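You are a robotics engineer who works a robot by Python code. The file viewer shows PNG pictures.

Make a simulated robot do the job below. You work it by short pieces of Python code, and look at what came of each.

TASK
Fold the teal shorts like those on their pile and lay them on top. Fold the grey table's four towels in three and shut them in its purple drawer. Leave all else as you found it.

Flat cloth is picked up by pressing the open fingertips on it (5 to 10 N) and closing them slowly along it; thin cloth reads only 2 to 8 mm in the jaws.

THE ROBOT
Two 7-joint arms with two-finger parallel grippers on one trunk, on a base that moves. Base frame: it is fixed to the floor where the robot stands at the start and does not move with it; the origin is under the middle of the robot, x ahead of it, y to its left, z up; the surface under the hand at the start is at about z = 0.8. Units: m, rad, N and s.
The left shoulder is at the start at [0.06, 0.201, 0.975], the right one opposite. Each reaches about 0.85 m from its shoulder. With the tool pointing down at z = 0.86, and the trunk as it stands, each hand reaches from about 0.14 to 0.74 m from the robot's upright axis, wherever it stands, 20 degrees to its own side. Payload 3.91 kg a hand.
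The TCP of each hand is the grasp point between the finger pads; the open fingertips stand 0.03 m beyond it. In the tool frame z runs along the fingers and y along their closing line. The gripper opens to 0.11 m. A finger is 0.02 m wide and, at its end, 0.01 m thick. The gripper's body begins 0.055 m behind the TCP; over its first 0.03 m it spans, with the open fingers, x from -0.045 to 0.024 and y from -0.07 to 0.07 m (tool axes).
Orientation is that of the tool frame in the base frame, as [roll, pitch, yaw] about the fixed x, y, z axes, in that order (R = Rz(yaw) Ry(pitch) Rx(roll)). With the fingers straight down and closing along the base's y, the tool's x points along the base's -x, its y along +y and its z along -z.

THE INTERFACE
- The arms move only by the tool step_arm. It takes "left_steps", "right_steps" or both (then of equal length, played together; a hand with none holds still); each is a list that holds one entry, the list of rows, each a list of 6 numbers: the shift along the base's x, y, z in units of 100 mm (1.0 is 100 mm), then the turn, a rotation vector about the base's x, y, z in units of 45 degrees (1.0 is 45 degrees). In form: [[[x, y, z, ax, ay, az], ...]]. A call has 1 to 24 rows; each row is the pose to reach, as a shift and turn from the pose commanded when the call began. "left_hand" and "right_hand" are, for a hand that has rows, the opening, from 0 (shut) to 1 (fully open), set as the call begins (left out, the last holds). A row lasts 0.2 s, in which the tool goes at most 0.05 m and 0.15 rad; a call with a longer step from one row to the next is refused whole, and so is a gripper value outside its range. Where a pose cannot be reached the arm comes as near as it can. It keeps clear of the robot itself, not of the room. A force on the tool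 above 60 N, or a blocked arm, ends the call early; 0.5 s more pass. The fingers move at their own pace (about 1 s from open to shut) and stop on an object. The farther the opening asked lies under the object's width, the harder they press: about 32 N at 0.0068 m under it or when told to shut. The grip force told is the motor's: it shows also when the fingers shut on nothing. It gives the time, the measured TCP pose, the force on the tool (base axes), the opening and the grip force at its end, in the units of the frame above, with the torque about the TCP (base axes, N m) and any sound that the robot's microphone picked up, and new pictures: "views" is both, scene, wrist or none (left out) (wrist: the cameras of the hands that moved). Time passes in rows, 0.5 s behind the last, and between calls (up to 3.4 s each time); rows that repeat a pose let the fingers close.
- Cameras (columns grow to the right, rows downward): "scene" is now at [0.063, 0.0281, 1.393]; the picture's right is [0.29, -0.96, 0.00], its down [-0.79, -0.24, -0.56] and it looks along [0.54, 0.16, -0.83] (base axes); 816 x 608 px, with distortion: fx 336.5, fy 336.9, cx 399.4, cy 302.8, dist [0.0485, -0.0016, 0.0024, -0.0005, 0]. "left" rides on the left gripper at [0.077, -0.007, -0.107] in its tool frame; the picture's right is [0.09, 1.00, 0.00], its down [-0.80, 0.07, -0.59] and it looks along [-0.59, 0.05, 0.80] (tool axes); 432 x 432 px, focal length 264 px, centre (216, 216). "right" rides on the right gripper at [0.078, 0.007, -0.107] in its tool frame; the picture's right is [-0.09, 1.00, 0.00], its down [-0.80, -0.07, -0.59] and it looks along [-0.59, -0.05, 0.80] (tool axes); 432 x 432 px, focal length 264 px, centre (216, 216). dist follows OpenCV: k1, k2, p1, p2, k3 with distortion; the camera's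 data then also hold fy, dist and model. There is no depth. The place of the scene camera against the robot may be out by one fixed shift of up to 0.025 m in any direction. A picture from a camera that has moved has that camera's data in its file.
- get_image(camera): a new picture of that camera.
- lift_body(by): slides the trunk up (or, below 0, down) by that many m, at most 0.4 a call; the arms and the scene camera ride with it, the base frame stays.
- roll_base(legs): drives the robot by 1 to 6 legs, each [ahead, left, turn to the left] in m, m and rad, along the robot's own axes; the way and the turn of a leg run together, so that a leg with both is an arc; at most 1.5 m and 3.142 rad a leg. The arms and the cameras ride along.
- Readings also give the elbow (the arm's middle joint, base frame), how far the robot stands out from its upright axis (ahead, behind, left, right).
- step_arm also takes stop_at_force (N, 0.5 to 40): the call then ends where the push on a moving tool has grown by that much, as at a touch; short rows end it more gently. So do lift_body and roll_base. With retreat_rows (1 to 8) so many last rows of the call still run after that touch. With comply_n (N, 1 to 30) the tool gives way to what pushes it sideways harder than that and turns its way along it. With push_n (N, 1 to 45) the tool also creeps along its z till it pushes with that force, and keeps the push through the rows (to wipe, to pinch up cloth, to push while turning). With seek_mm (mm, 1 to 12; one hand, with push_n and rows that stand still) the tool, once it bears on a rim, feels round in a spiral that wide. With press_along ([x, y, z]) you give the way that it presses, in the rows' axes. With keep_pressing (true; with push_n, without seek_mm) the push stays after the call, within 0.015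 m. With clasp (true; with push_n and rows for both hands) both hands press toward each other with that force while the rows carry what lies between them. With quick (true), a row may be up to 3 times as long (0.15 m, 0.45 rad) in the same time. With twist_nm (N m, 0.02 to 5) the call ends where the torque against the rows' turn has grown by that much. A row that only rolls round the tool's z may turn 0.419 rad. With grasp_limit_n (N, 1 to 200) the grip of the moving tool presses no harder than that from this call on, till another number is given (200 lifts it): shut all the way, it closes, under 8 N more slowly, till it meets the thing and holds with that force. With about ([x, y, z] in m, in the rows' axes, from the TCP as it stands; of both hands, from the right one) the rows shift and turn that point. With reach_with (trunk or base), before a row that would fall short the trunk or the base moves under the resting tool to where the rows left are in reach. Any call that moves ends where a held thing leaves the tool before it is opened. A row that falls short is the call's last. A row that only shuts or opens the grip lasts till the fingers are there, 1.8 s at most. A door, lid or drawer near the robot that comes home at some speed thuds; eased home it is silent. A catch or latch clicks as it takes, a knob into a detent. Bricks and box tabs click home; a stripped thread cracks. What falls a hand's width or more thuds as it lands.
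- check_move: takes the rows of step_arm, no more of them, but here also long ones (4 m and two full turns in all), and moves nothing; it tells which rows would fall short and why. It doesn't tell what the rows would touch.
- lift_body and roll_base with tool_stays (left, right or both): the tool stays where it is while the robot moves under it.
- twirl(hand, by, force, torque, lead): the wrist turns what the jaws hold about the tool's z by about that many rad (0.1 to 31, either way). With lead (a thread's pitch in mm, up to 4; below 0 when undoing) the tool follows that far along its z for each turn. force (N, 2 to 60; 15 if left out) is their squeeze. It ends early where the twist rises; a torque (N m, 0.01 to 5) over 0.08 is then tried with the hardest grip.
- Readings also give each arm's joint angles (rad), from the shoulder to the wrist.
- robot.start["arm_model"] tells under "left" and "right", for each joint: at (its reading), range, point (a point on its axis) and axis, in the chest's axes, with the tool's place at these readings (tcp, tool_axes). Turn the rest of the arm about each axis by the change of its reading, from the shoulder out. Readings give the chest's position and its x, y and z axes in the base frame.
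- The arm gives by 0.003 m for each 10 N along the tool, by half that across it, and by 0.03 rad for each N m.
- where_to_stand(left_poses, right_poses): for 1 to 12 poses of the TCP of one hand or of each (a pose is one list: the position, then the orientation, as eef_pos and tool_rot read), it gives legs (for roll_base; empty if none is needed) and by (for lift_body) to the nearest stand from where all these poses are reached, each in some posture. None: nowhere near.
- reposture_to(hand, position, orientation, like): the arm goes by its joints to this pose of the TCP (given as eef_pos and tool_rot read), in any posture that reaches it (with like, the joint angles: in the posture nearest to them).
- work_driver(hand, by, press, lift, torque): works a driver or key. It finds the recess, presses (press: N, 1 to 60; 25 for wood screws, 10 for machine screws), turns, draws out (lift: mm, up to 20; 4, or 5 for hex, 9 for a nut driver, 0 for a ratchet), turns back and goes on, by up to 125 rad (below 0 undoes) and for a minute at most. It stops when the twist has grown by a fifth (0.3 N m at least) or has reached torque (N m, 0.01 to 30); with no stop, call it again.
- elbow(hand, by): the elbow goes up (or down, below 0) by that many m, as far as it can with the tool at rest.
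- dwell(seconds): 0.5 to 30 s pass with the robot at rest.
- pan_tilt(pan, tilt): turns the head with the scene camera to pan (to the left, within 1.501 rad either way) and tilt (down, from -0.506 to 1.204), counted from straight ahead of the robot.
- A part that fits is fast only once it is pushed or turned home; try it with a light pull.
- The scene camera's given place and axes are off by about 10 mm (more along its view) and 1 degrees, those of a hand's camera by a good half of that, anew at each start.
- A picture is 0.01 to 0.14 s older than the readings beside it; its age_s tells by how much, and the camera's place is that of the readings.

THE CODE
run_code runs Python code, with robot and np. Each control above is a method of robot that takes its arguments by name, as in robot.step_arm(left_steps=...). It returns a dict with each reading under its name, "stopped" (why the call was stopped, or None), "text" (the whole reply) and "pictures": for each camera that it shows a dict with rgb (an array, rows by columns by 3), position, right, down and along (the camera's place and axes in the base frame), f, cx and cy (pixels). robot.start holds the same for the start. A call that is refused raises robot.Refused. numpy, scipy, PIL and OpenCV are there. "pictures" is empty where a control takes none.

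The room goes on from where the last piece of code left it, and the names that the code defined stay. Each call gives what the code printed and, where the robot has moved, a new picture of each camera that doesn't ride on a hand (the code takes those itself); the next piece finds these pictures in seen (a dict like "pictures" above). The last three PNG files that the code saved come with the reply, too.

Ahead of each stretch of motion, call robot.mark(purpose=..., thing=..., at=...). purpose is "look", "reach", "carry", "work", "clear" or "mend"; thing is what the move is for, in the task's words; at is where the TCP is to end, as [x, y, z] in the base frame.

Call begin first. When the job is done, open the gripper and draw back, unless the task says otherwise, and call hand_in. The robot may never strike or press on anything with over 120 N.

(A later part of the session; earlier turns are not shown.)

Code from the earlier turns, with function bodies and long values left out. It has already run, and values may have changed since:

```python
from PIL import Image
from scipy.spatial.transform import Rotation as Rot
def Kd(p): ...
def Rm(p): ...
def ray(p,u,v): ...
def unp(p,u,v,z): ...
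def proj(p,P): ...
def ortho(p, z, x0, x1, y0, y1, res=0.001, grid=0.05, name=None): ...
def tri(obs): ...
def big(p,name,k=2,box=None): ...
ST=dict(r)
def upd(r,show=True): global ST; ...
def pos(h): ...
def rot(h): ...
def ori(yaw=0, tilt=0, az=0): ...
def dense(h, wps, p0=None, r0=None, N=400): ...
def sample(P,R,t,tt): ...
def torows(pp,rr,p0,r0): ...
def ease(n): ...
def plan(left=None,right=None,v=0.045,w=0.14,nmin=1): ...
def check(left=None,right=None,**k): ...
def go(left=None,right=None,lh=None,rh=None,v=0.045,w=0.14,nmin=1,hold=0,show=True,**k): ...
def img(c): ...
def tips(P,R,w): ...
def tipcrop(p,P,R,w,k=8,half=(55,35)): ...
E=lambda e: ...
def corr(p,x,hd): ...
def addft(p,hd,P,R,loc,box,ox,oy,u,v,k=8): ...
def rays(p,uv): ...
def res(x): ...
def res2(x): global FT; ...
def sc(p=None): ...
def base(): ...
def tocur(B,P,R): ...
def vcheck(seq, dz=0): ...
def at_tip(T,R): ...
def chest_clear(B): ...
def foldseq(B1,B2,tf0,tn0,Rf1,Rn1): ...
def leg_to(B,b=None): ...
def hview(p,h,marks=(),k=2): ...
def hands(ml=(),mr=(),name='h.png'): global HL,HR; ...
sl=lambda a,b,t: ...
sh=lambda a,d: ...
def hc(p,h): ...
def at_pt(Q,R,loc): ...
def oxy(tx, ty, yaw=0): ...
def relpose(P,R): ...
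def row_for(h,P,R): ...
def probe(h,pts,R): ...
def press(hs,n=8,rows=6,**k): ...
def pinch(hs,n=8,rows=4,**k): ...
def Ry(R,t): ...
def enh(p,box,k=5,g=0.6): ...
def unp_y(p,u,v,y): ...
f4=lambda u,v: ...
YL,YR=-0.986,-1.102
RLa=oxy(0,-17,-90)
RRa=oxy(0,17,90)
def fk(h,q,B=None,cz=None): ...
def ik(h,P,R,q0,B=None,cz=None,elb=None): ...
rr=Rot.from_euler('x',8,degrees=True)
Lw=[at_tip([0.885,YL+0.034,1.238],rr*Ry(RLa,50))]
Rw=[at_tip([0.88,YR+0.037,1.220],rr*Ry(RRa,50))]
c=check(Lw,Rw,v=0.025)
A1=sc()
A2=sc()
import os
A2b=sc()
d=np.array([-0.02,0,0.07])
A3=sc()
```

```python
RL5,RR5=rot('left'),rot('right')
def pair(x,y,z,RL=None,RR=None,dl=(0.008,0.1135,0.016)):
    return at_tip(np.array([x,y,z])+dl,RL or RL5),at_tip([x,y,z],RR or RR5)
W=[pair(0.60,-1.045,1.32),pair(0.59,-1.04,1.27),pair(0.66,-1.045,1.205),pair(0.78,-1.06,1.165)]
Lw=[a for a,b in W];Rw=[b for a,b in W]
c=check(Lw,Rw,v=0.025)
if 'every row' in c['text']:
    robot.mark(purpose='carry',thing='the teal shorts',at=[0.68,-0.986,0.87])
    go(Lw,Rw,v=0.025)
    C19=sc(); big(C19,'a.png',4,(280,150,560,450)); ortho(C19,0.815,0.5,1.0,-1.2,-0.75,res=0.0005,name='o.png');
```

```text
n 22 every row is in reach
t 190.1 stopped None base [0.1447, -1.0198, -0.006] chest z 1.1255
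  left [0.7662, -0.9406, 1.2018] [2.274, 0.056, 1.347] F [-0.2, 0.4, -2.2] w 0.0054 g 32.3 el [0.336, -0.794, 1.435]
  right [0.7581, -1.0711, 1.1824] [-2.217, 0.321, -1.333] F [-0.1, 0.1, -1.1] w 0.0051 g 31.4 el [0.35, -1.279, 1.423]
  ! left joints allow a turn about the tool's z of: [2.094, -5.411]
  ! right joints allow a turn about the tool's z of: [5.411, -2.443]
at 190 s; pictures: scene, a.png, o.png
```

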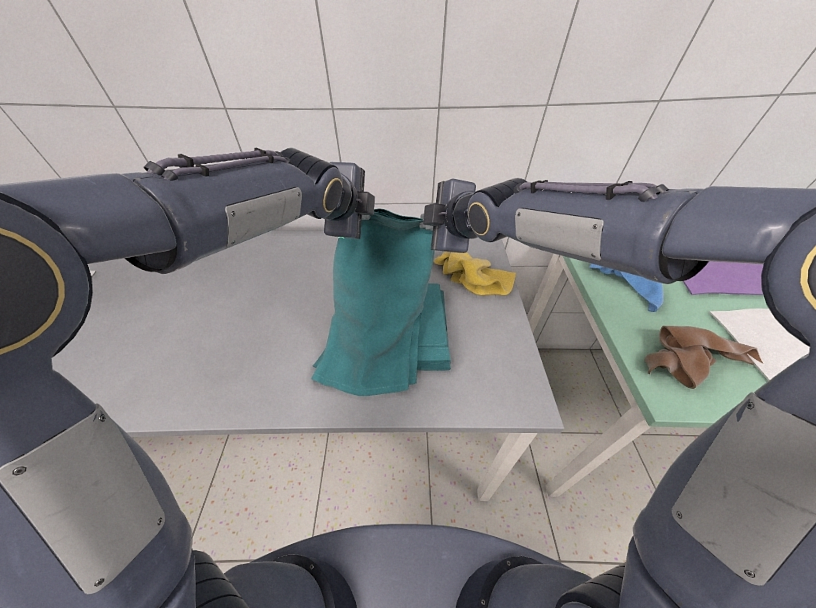

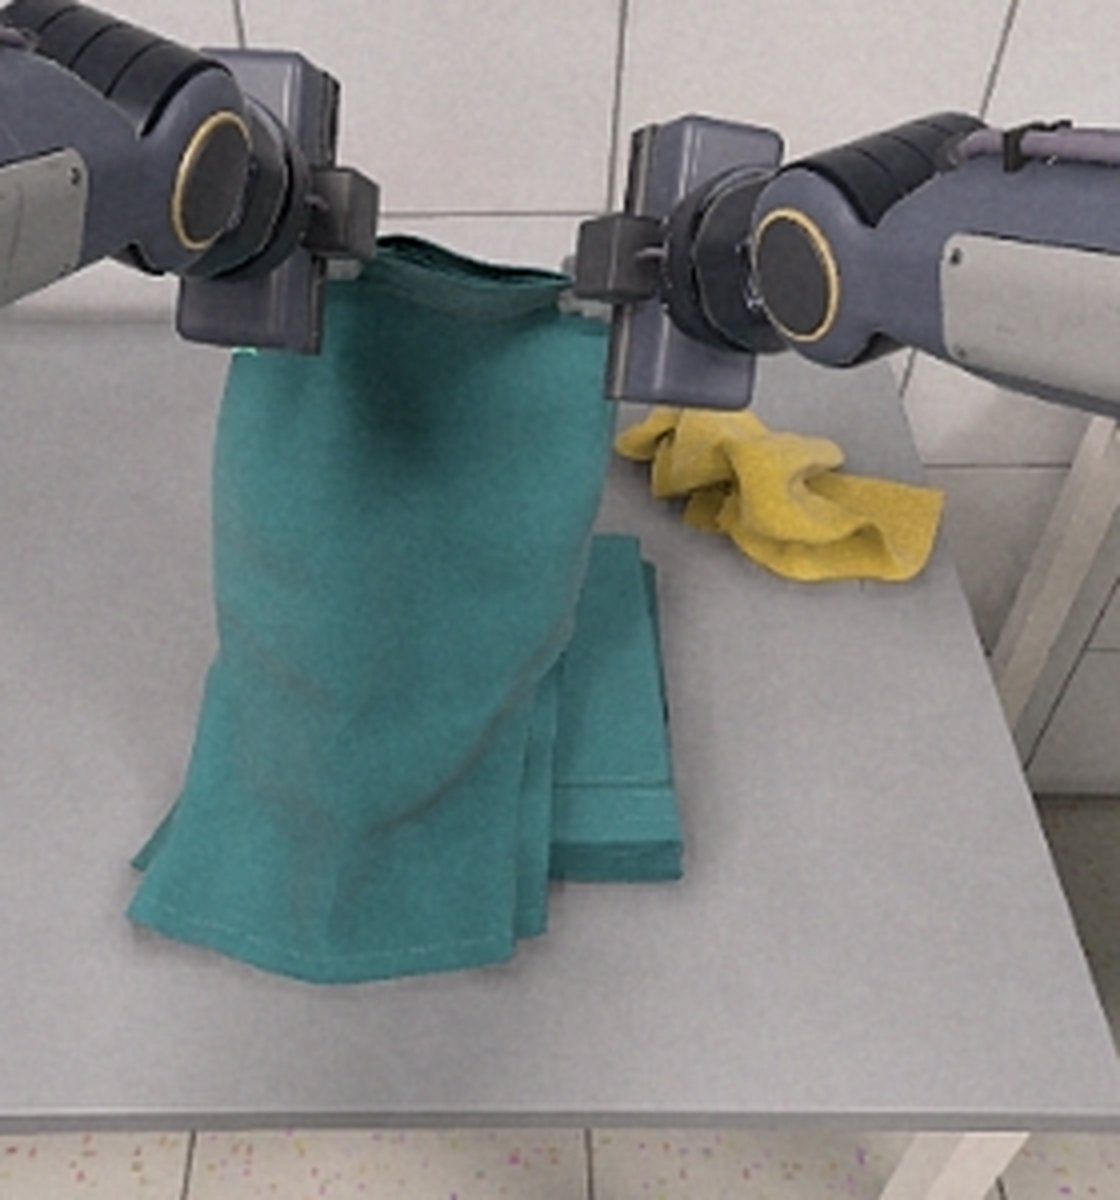

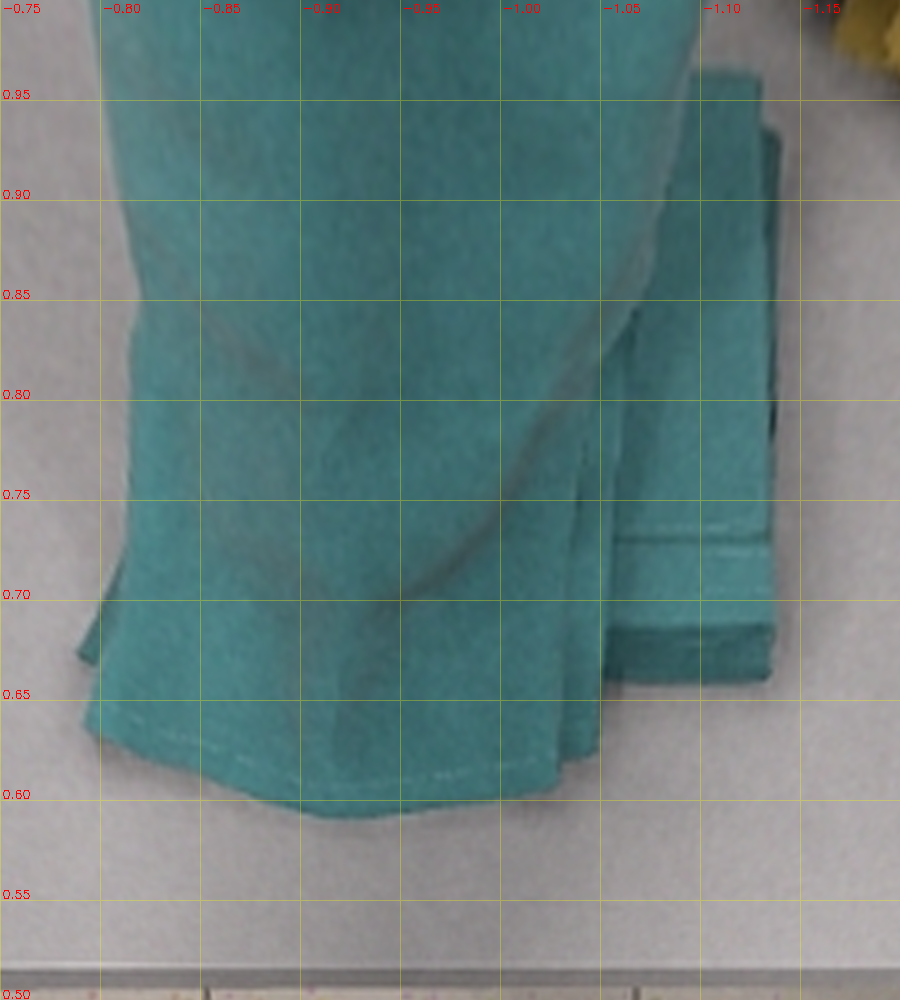

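```python
r=upd(robot.roll_base(legs=[leg_to((0.265,-1.02,-0.006))]),False)
W=[pair(0.95,-1.097,1.155)]
go([a for a,b in W],[b for a,b in W],v=0.015)
C19=sc(); big(C19,'a.png',4,(280,150,560,450)); ortho(C19,0.836,0.55,1.0,-1.2,-0.75,res=0.0005,name='o.png');
```

```text
t 194.3 stopped None base [0.26, -1.0159, -0.001] chest z 1.1255
  left [0.9361, -0.9775, 1.1904] [2.274, 0.056, 1.347] F [0.6, 0.4, -2.1] w 0.0054 g 31.9 el [0.503, -0.825, 1.411]
  right [0.9285, -1.1085, 1.1716] [-2.217, 0.323, -1.333] F [-0.2, 0.3, -1.3] w 0.0051 g 32.5 el [0.507, -1.306, 1.394]
  ! left joints allow a turn about the tool's z of: [2.094, -5.236]
  ! right joints allow a turn about the tool's z of: [5.411, -2.269]
at 195 s; pictures: scene, a.png, o.png
```

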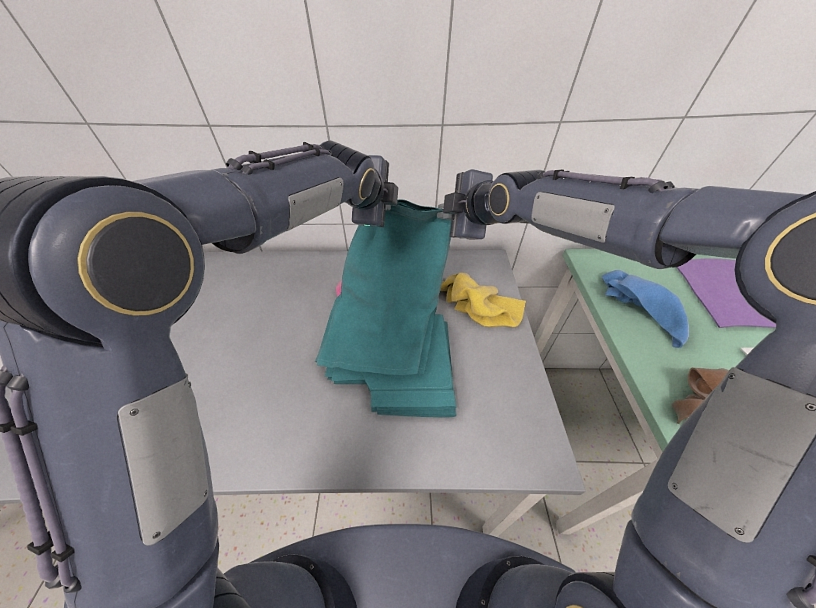

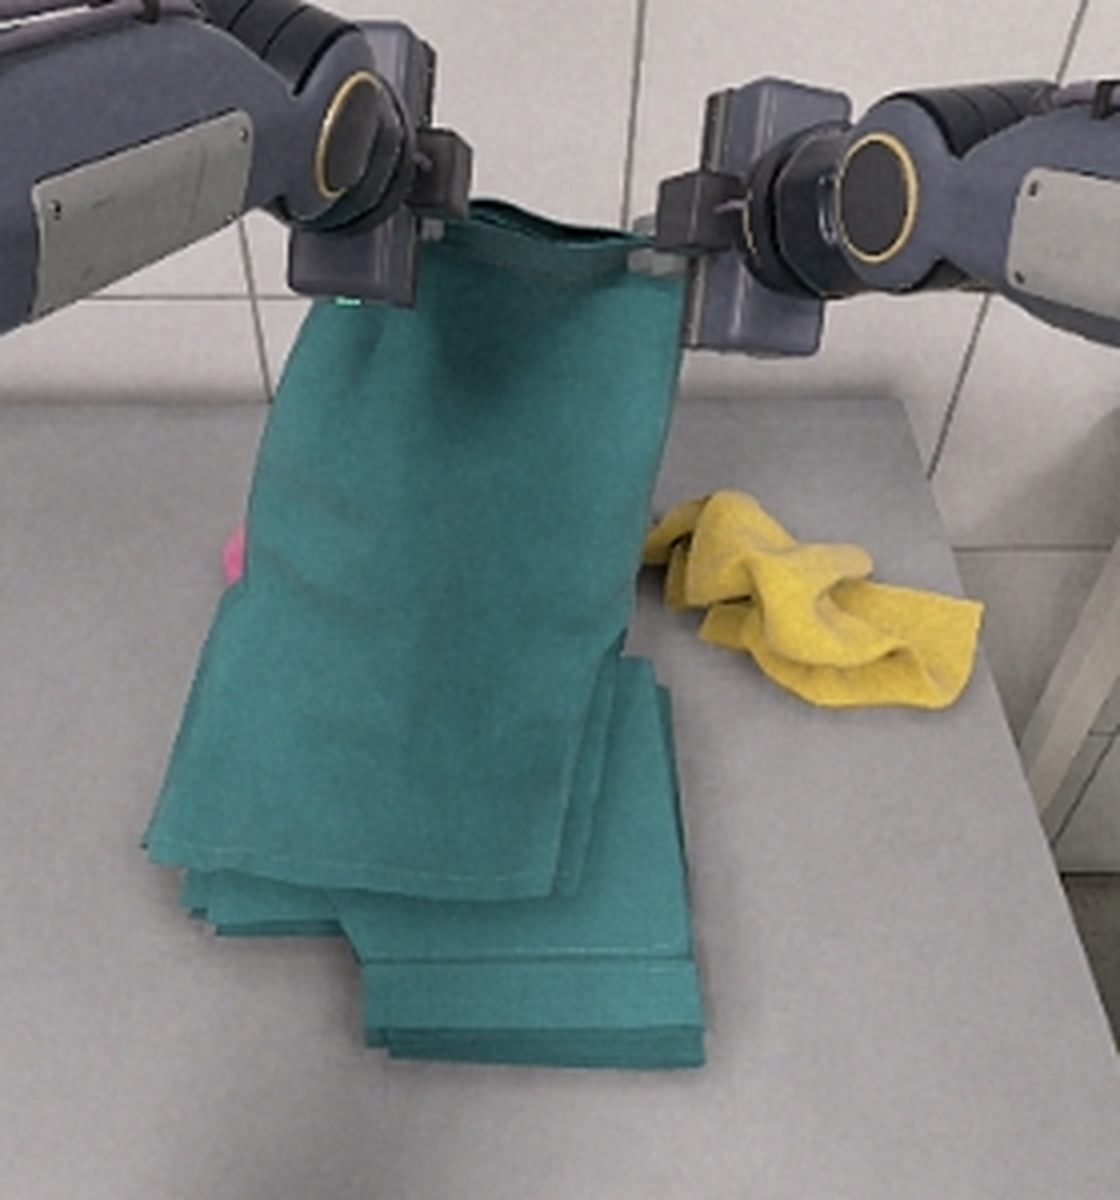

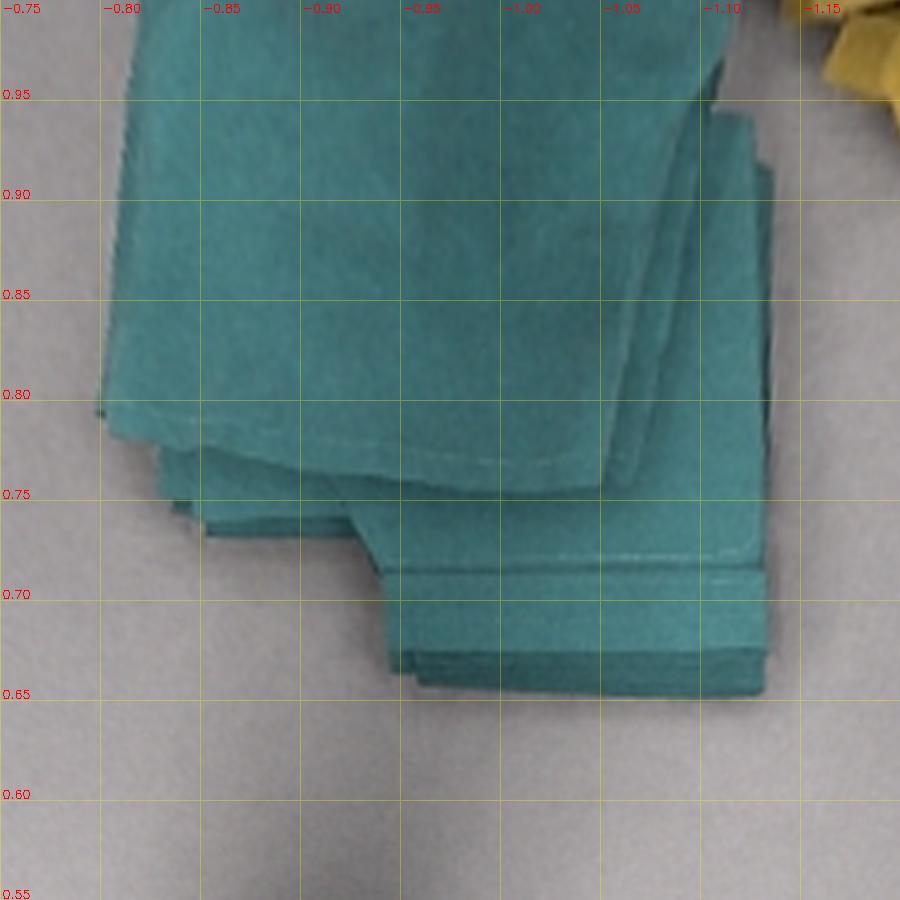

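```python
zr=Rot.from_euler('z',-3,degrees=True)
RL6,RR6=zr*Ry(RLa,48),zr*Ry(RRa,48)
dl2=(0.006,0.1135,0.0)
W=[pair(0.975,-1.097,1.09,sl(RL5,RL6,.6),sl(RR5,RR6,.6),(0.008,0.1135,0.008)),pair(0.955,-1.09,1.028,RL6,RR6,dl2)]
Lw=[a for a,b in W];Rw=[b for a,b in W]
c=check(Lw,Rw,v=0.025)
if 'every row' in c['text']:
    robot.mark(purpose='work',thing='the teal shorts',at=[0.70,-0.97,0.875])
    go(Lw,Rw,v=0.025,show=False)
    b=base(); r=upd(robot.roll_base(legs=[leg_to((b[0]-0.125,b[1]+0.003,b[2]))]))
    C19=sc(); big(C19,'a.png',4,(280,150,560,450)); ortho(C19,0.836,0.55,1.05,-1.2,-0.75,res=0.0005,name='o.png'); hands()
```

```text
n 8 every row is in reach
t 199.0 stopped None base [0.1366, -1.0173, 0.003] chest z 1.1256
  left [0.8135, -0.9618, 1.0476] [2.285, 0.197, 1.293] F [1.2, 0.2, -1.7] w 0.0054 g 31.8 el [0.438, -0.786, 1.36]
  right [0.8065, -1.0925, 1.0482] [-2.279, 0.196, -1.396] F [-0.4, 0.0, -1.2] w 0.0051 g 32.1 el [0.425, -1.228, 1.374]
at 199 s; pictures: scene, a.png, o.png, h.png
```

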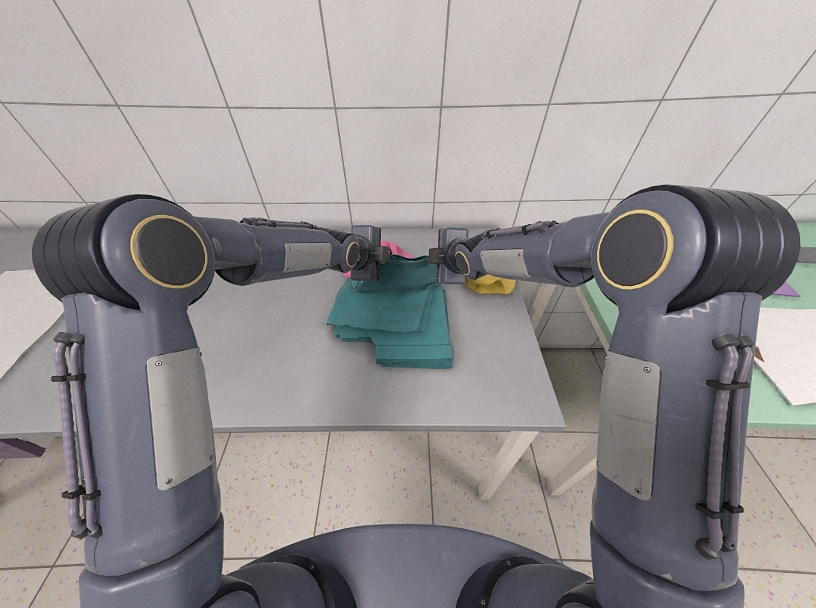

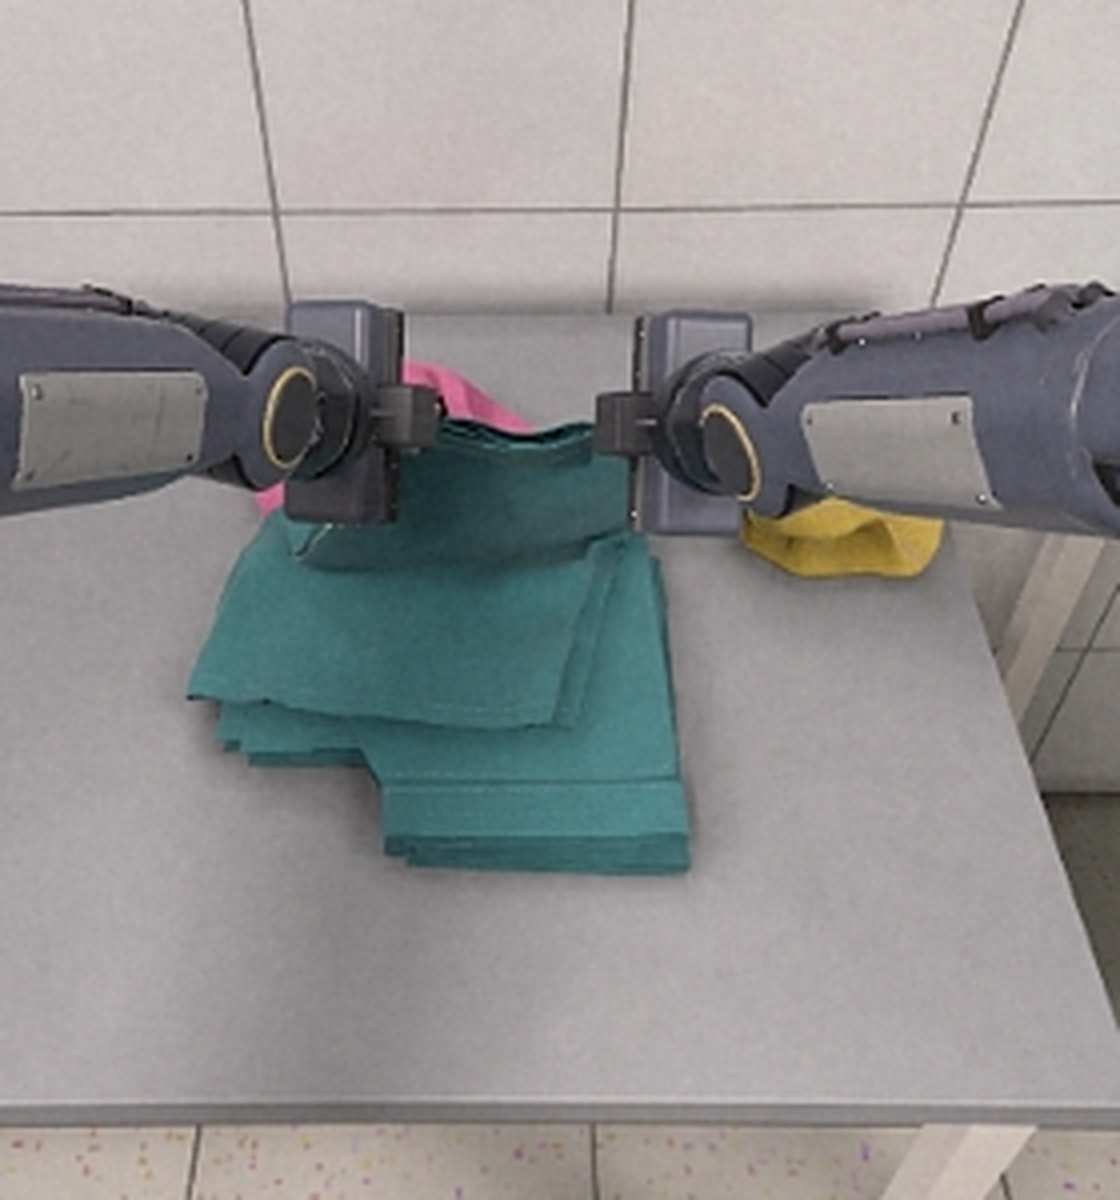

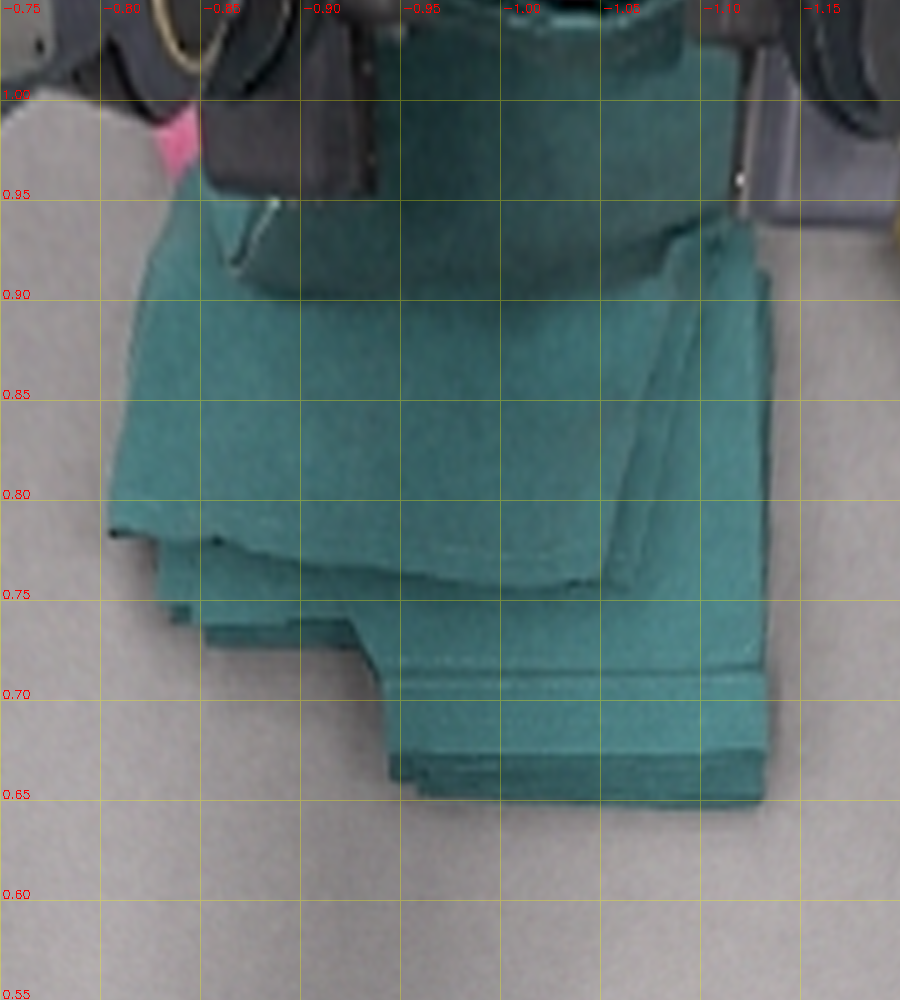

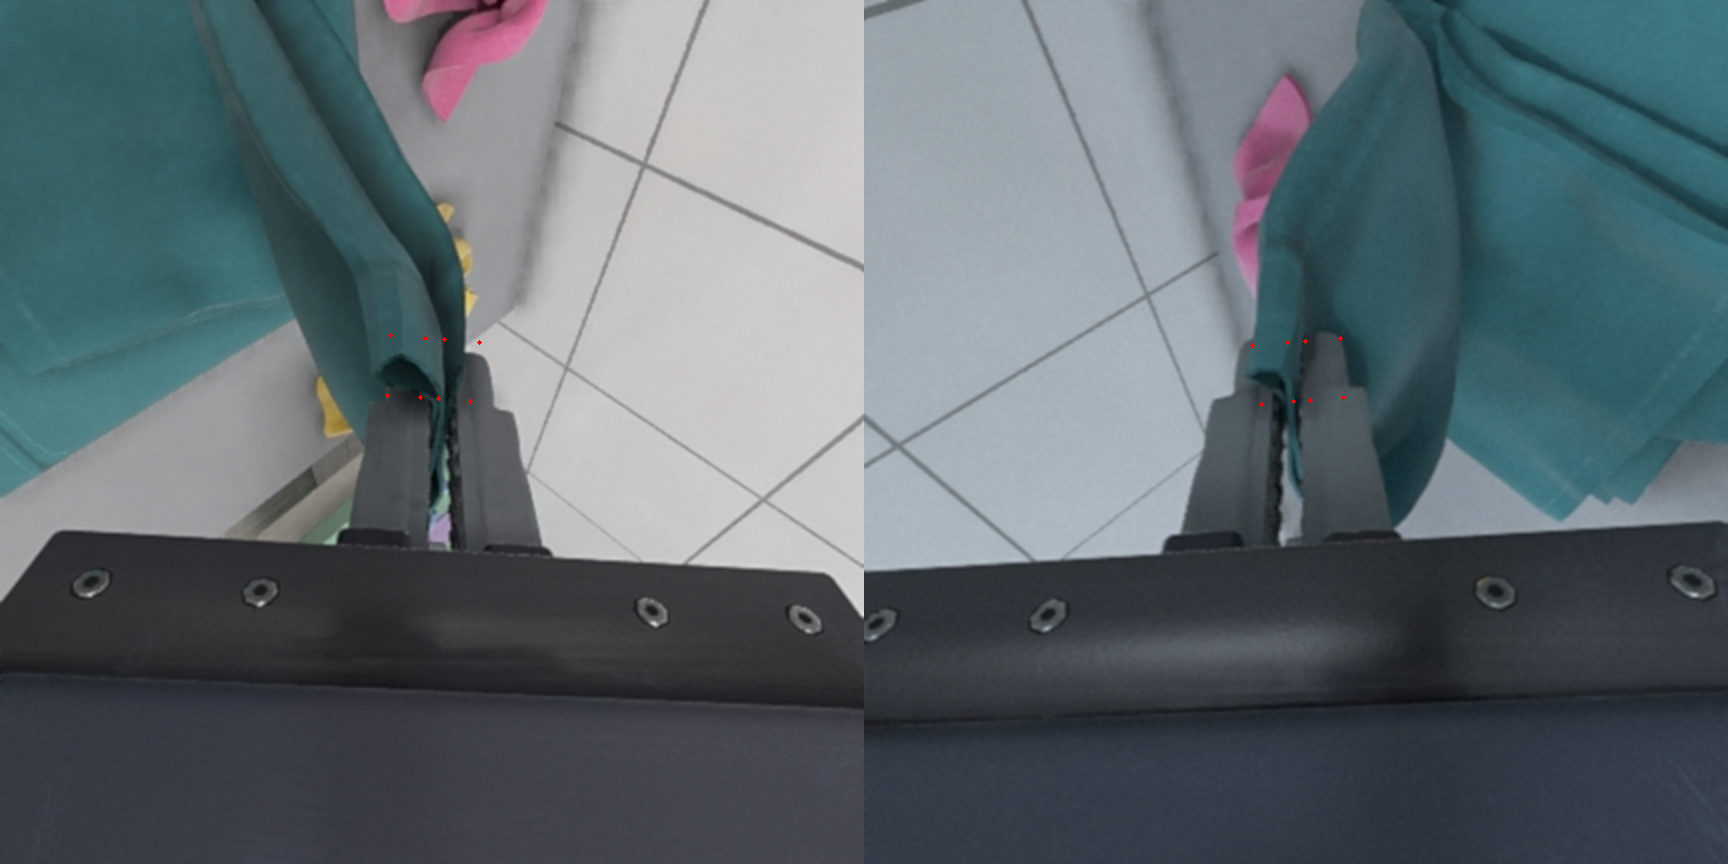

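```python
import inspect
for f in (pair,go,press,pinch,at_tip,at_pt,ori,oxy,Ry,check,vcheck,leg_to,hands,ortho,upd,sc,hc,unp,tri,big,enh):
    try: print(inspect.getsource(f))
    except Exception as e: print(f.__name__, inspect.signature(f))
print(pos('left'),pos('right'),base())
p=sc(); big(p,'s.png',2,(100,50,750,560))
hands(1,1)
```

```text
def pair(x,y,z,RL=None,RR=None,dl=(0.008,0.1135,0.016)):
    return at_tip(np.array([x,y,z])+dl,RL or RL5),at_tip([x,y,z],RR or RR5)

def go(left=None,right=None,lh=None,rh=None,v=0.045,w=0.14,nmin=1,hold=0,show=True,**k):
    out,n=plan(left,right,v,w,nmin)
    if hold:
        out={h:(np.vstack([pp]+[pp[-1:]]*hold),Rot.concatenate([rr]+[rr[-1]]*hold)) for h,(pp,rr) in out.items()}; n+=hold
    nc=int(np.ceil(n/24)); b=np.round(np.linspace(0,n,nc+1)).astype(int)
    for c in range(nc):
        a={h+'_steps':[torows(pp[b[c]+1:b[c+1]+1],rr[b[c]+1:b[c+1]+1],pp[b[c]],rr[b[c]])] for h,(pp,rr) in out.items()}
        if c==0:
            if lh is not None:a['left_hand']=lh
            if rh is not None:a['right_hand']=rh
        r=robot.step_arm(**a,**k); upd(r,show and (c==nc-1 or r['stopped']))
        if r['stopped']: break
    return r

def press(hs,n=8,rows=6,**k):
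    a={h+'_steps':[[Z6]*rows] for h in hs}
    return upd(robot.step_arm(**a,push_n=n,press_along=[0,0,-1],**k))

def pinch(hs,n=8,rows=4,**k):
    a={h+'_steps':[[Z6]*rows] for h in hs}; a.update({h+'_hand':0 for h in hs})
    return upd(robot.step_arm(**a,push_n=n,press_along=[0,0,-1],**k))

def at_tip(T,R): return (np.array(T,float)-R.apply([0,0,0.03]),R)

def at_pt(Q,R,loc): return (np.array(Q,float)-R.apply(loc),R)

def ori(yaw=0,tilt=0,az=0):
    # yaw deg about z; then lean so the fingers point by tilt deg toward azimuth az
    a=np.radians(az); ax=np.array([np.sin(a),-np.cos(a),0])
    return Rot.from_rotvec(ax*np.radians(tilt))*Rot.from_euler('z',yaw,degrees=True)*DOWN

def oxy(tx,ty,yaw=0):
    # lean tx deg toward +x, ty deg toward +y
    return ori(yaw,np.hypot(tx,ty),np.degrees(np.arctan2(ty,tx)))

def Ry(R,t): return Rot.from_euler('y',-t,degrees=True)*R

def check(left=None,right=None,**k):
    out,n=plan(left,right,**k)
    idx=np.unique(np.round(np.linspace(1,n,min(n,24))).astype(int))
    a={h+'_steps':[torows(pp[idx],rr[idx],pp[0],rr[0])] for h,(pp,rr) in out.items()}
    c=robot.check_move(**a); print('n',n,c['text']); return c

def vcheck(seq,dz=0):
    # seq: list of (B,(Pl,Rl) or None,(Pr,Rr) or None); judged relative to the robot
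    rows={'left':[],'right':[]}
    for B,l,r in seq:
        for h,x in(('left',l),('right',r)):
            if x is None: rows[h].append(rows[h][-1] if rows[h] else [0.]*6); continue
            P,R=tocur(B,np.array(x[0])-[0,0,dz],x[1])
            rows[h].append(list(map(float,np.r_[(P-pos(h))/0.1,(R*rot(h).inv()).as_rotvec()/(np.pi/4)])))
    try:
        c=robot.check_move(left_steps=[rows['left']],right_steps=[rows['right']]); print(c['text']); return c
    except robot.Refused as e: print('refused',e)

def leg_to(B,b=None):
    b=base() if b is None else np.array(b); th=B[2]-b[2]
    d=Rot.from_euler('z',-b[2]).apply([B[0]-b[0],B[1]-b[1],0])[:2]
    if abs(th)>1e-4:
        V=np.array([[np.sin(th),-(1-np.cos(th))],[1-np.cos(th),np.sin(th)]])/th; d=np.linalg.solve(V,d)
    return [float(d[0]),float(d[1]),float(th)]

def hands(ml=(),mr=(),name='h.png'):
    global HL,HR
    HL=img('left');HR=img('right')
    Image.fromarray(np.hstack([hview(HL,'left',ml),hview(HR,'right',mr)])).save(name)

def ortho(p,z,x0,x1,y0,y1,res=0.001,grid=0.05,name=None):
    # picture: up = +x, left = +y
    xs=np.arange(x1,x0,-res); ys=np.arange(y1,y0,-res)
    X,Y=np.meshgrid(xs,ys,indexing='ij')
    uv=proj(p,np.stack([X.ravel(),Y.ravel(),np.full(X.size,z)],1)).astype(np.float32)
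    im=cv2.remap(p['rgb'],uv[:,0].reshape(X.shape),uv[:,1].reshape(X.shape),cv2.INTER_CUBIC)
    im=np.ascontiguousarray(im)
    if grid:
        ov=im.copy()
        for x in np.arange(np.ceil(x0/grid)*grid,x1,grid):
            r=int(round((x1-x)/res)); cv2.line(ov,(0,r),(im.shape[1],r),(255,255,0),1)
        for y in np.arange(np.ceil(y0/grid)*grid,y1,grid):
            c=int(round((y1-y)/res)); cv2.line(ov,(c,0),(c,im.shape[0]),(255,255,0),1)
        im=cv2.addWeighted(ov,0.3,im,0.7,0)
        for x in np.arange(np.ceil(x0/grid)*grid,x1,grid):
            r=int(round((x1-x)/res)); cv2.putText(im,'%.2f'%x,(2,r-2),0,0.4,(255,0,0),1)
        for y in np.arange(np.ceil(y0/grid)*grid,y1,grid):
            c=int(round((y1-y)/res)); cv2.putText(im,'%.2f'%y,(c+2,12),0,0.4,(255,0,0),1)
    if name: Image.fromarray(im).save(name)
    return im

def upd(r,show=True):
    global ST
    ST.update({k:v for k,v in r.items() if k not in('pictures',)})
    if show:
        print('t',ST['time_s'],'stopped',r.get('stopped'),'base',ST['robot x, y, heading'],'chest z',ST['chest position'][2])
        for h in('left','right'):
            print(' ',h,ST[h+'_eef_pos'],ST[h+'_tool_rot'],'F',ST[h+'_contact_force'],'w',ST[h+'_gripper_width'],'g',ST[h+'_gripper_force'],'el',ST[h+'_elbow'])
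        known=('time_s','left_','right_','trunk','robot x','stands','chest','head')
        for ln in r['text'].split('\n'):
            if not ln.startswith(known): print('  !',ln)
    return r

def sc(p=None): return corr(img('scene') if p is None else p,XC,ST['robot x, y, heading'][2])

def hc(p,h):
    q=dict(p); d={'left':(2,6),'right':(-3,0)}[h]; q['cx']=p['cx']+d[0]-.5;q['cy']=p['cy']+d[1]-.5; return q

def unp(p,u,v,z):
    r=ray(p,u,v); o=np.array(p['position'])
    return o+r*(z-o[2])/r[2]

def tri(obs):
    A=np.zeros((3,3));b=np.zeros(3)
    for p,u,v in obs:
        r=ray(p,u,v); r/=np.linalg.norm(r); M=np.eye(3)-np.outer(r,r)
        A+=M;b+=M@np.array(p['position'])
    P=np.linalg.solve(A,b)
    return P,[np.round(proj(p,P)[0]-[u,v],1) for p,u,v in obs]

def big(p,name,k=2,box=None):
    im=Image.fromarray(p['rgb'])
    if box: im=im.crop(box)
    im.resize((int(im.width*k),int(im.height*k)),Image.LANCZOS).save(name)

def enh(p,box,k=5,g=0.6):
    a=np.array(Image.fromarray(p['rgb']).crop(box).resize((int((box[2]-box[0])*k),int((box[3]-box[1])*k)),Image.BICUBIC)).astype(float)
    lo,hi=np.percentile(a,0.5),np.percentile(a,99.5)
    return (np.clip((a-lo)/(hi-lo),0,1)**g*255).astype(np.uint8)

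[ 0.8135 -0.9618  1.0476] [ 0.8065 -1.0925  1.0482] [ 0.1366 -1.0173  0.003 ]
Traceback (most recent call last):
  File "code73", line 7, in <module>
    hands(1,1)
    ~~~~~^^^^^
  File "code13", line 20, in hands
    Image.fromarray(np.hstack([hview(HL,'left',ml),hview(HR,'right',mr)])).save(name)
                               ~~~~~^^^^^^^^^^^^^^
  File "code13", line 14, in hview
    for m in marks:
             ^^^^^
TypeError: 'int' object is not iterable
at 199 s; pictures: s.png
```

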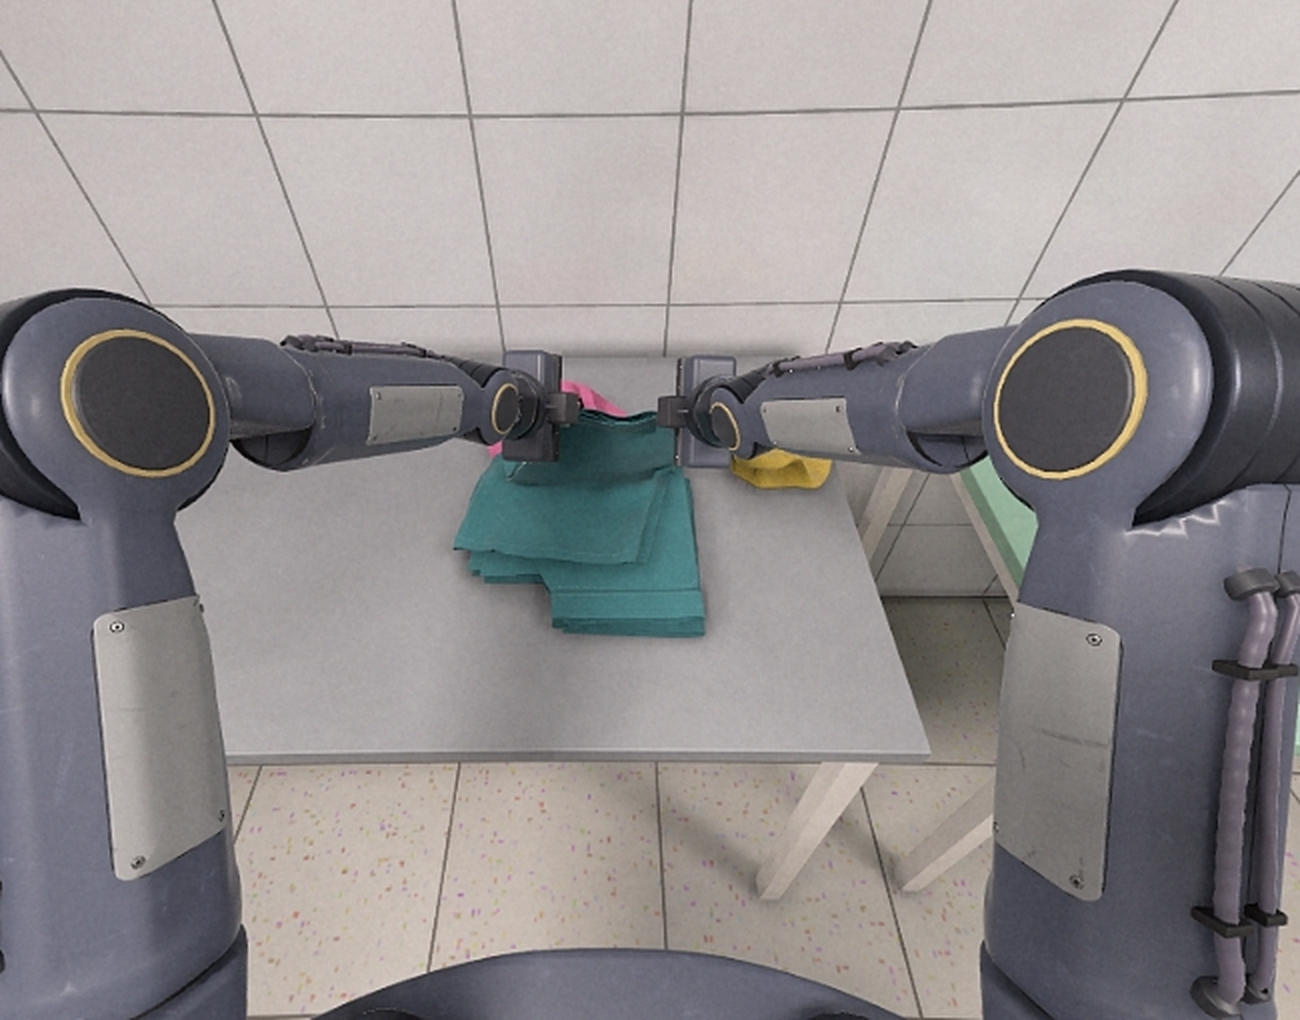

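```python
hands()
print(dl2, RL6.as_euler('xyz'),RR6.as_euler('xyz'))
print(ST['left_elbow'],ST['right_elbow'])
o=ortho(p,0.84,0.55,1.15,-1.3,-0.7,0.0007,0.05,'o.png')
for h in('left','right'): print(h,pos(h)+rot(h).apply([0,0,0.03]),rot(h).apply([0,0,1]),rot(h).apply([0,1,0]))
```

```text
(0.006, 0.1135, 0.0) [2.28167674 0.19690477 1.29502694] [-2.28167674  0.19690477 -1.39974669]
[0.438, -0.786, 1.36] [0.425, -1.228, 1.374]
left [ 0.83424463 -0.97171523  1.0283296 ] [ 0.69148779 -0.33050771 -0.6423467 ] [ 0.67046233 -0.03740446  0.74100011]
right [ 0.82827783 -1.08479494  1.02905952] [ 0.72592763  0.25683546 -0.63801616] [-0.66628243  0.03254116 -0.74498912]
at 199 s; pictures: h.png, o.png
```

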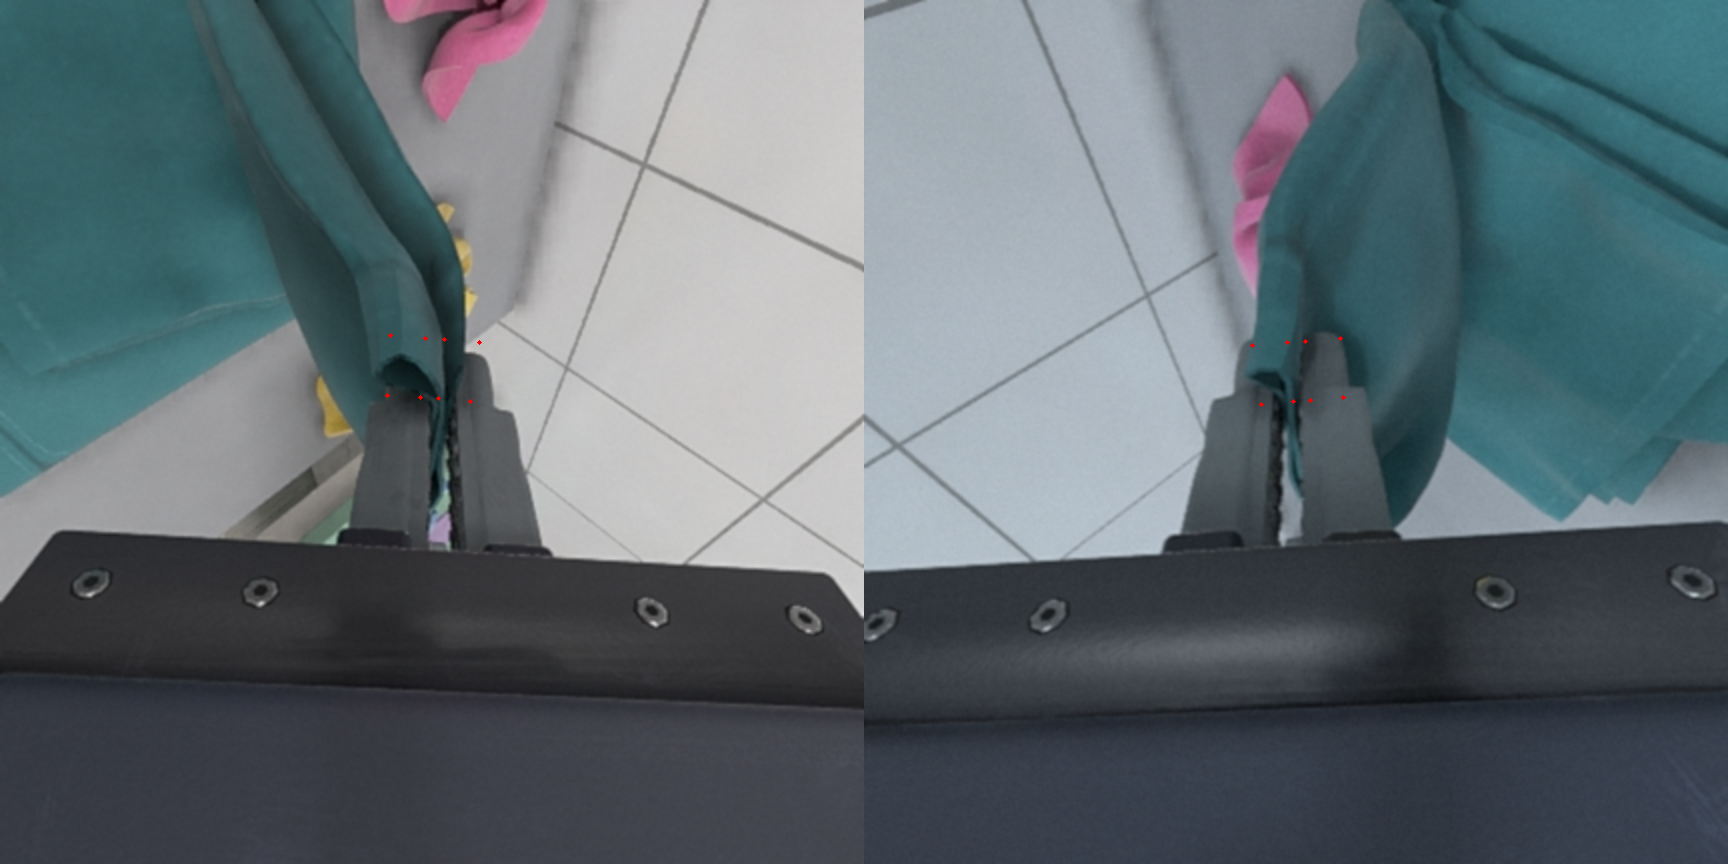

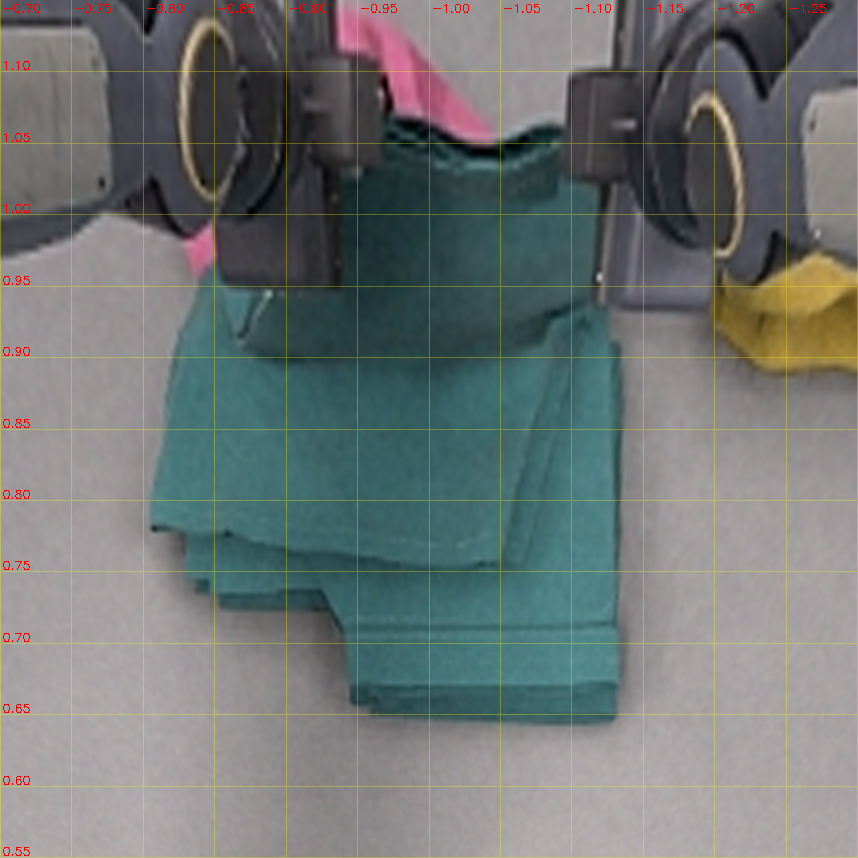

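```python
Y3=Rot.from_euler('z',-3,degrees=True)
def pr(x,y,z,t): return at_tip(np.array([x,y,z])+dl2,Y3*Ry(RLa,t)),at_tip([x,y,z],Y3*Ry(RRa,t))
W=[pr(0.772,-1.082,0.972,53),pr(0.735,-1.080,0.905,57),pr(0.720,-1.079,0.858,60)]
c=check([w[0] for w in W],[w[1] for w in W],v=0.03)
if 'every row' in c['text']:
    robot.mark(purpose='work',thing='teal shorts',at=[float(x) for x in W[-1][1][0]])
    r=go([w[0] for w in W],[w[1] for w in W],v=0.03)
    p=sc(); o=ortho(p,0.845,0.55,1.15,-1.3,-0.7,0.0007,0.05,'o.png'); hands()
```

```text
n 9 every row is in reach
t 202.2 stopped None base [0.1367, -1.0173, 0.003] chest z 1.1247
  left [0.7013, -0.9551, 0.8722] [2.075, 0.145, 1.258] F [0.2, 0.1, -0.9] w 0.0054 g 32.0 el [0.494, -0.851, 1.279]
  right [0.6957, -1.0864, 0.8724] [-2.079, 0.148, -1.367] F [-0.2, 0.1, -0.7] w 0.0051 g 31.6 el [0.475, -1.107, 1.279]
  ! left joints allow a turn about the tool's z of: [1.396, -6.283]
  ! right joints allow a turn about the tool's z of: [6.283, -2.967]
at 202 s; pictures: scene, o.png, h.png
```

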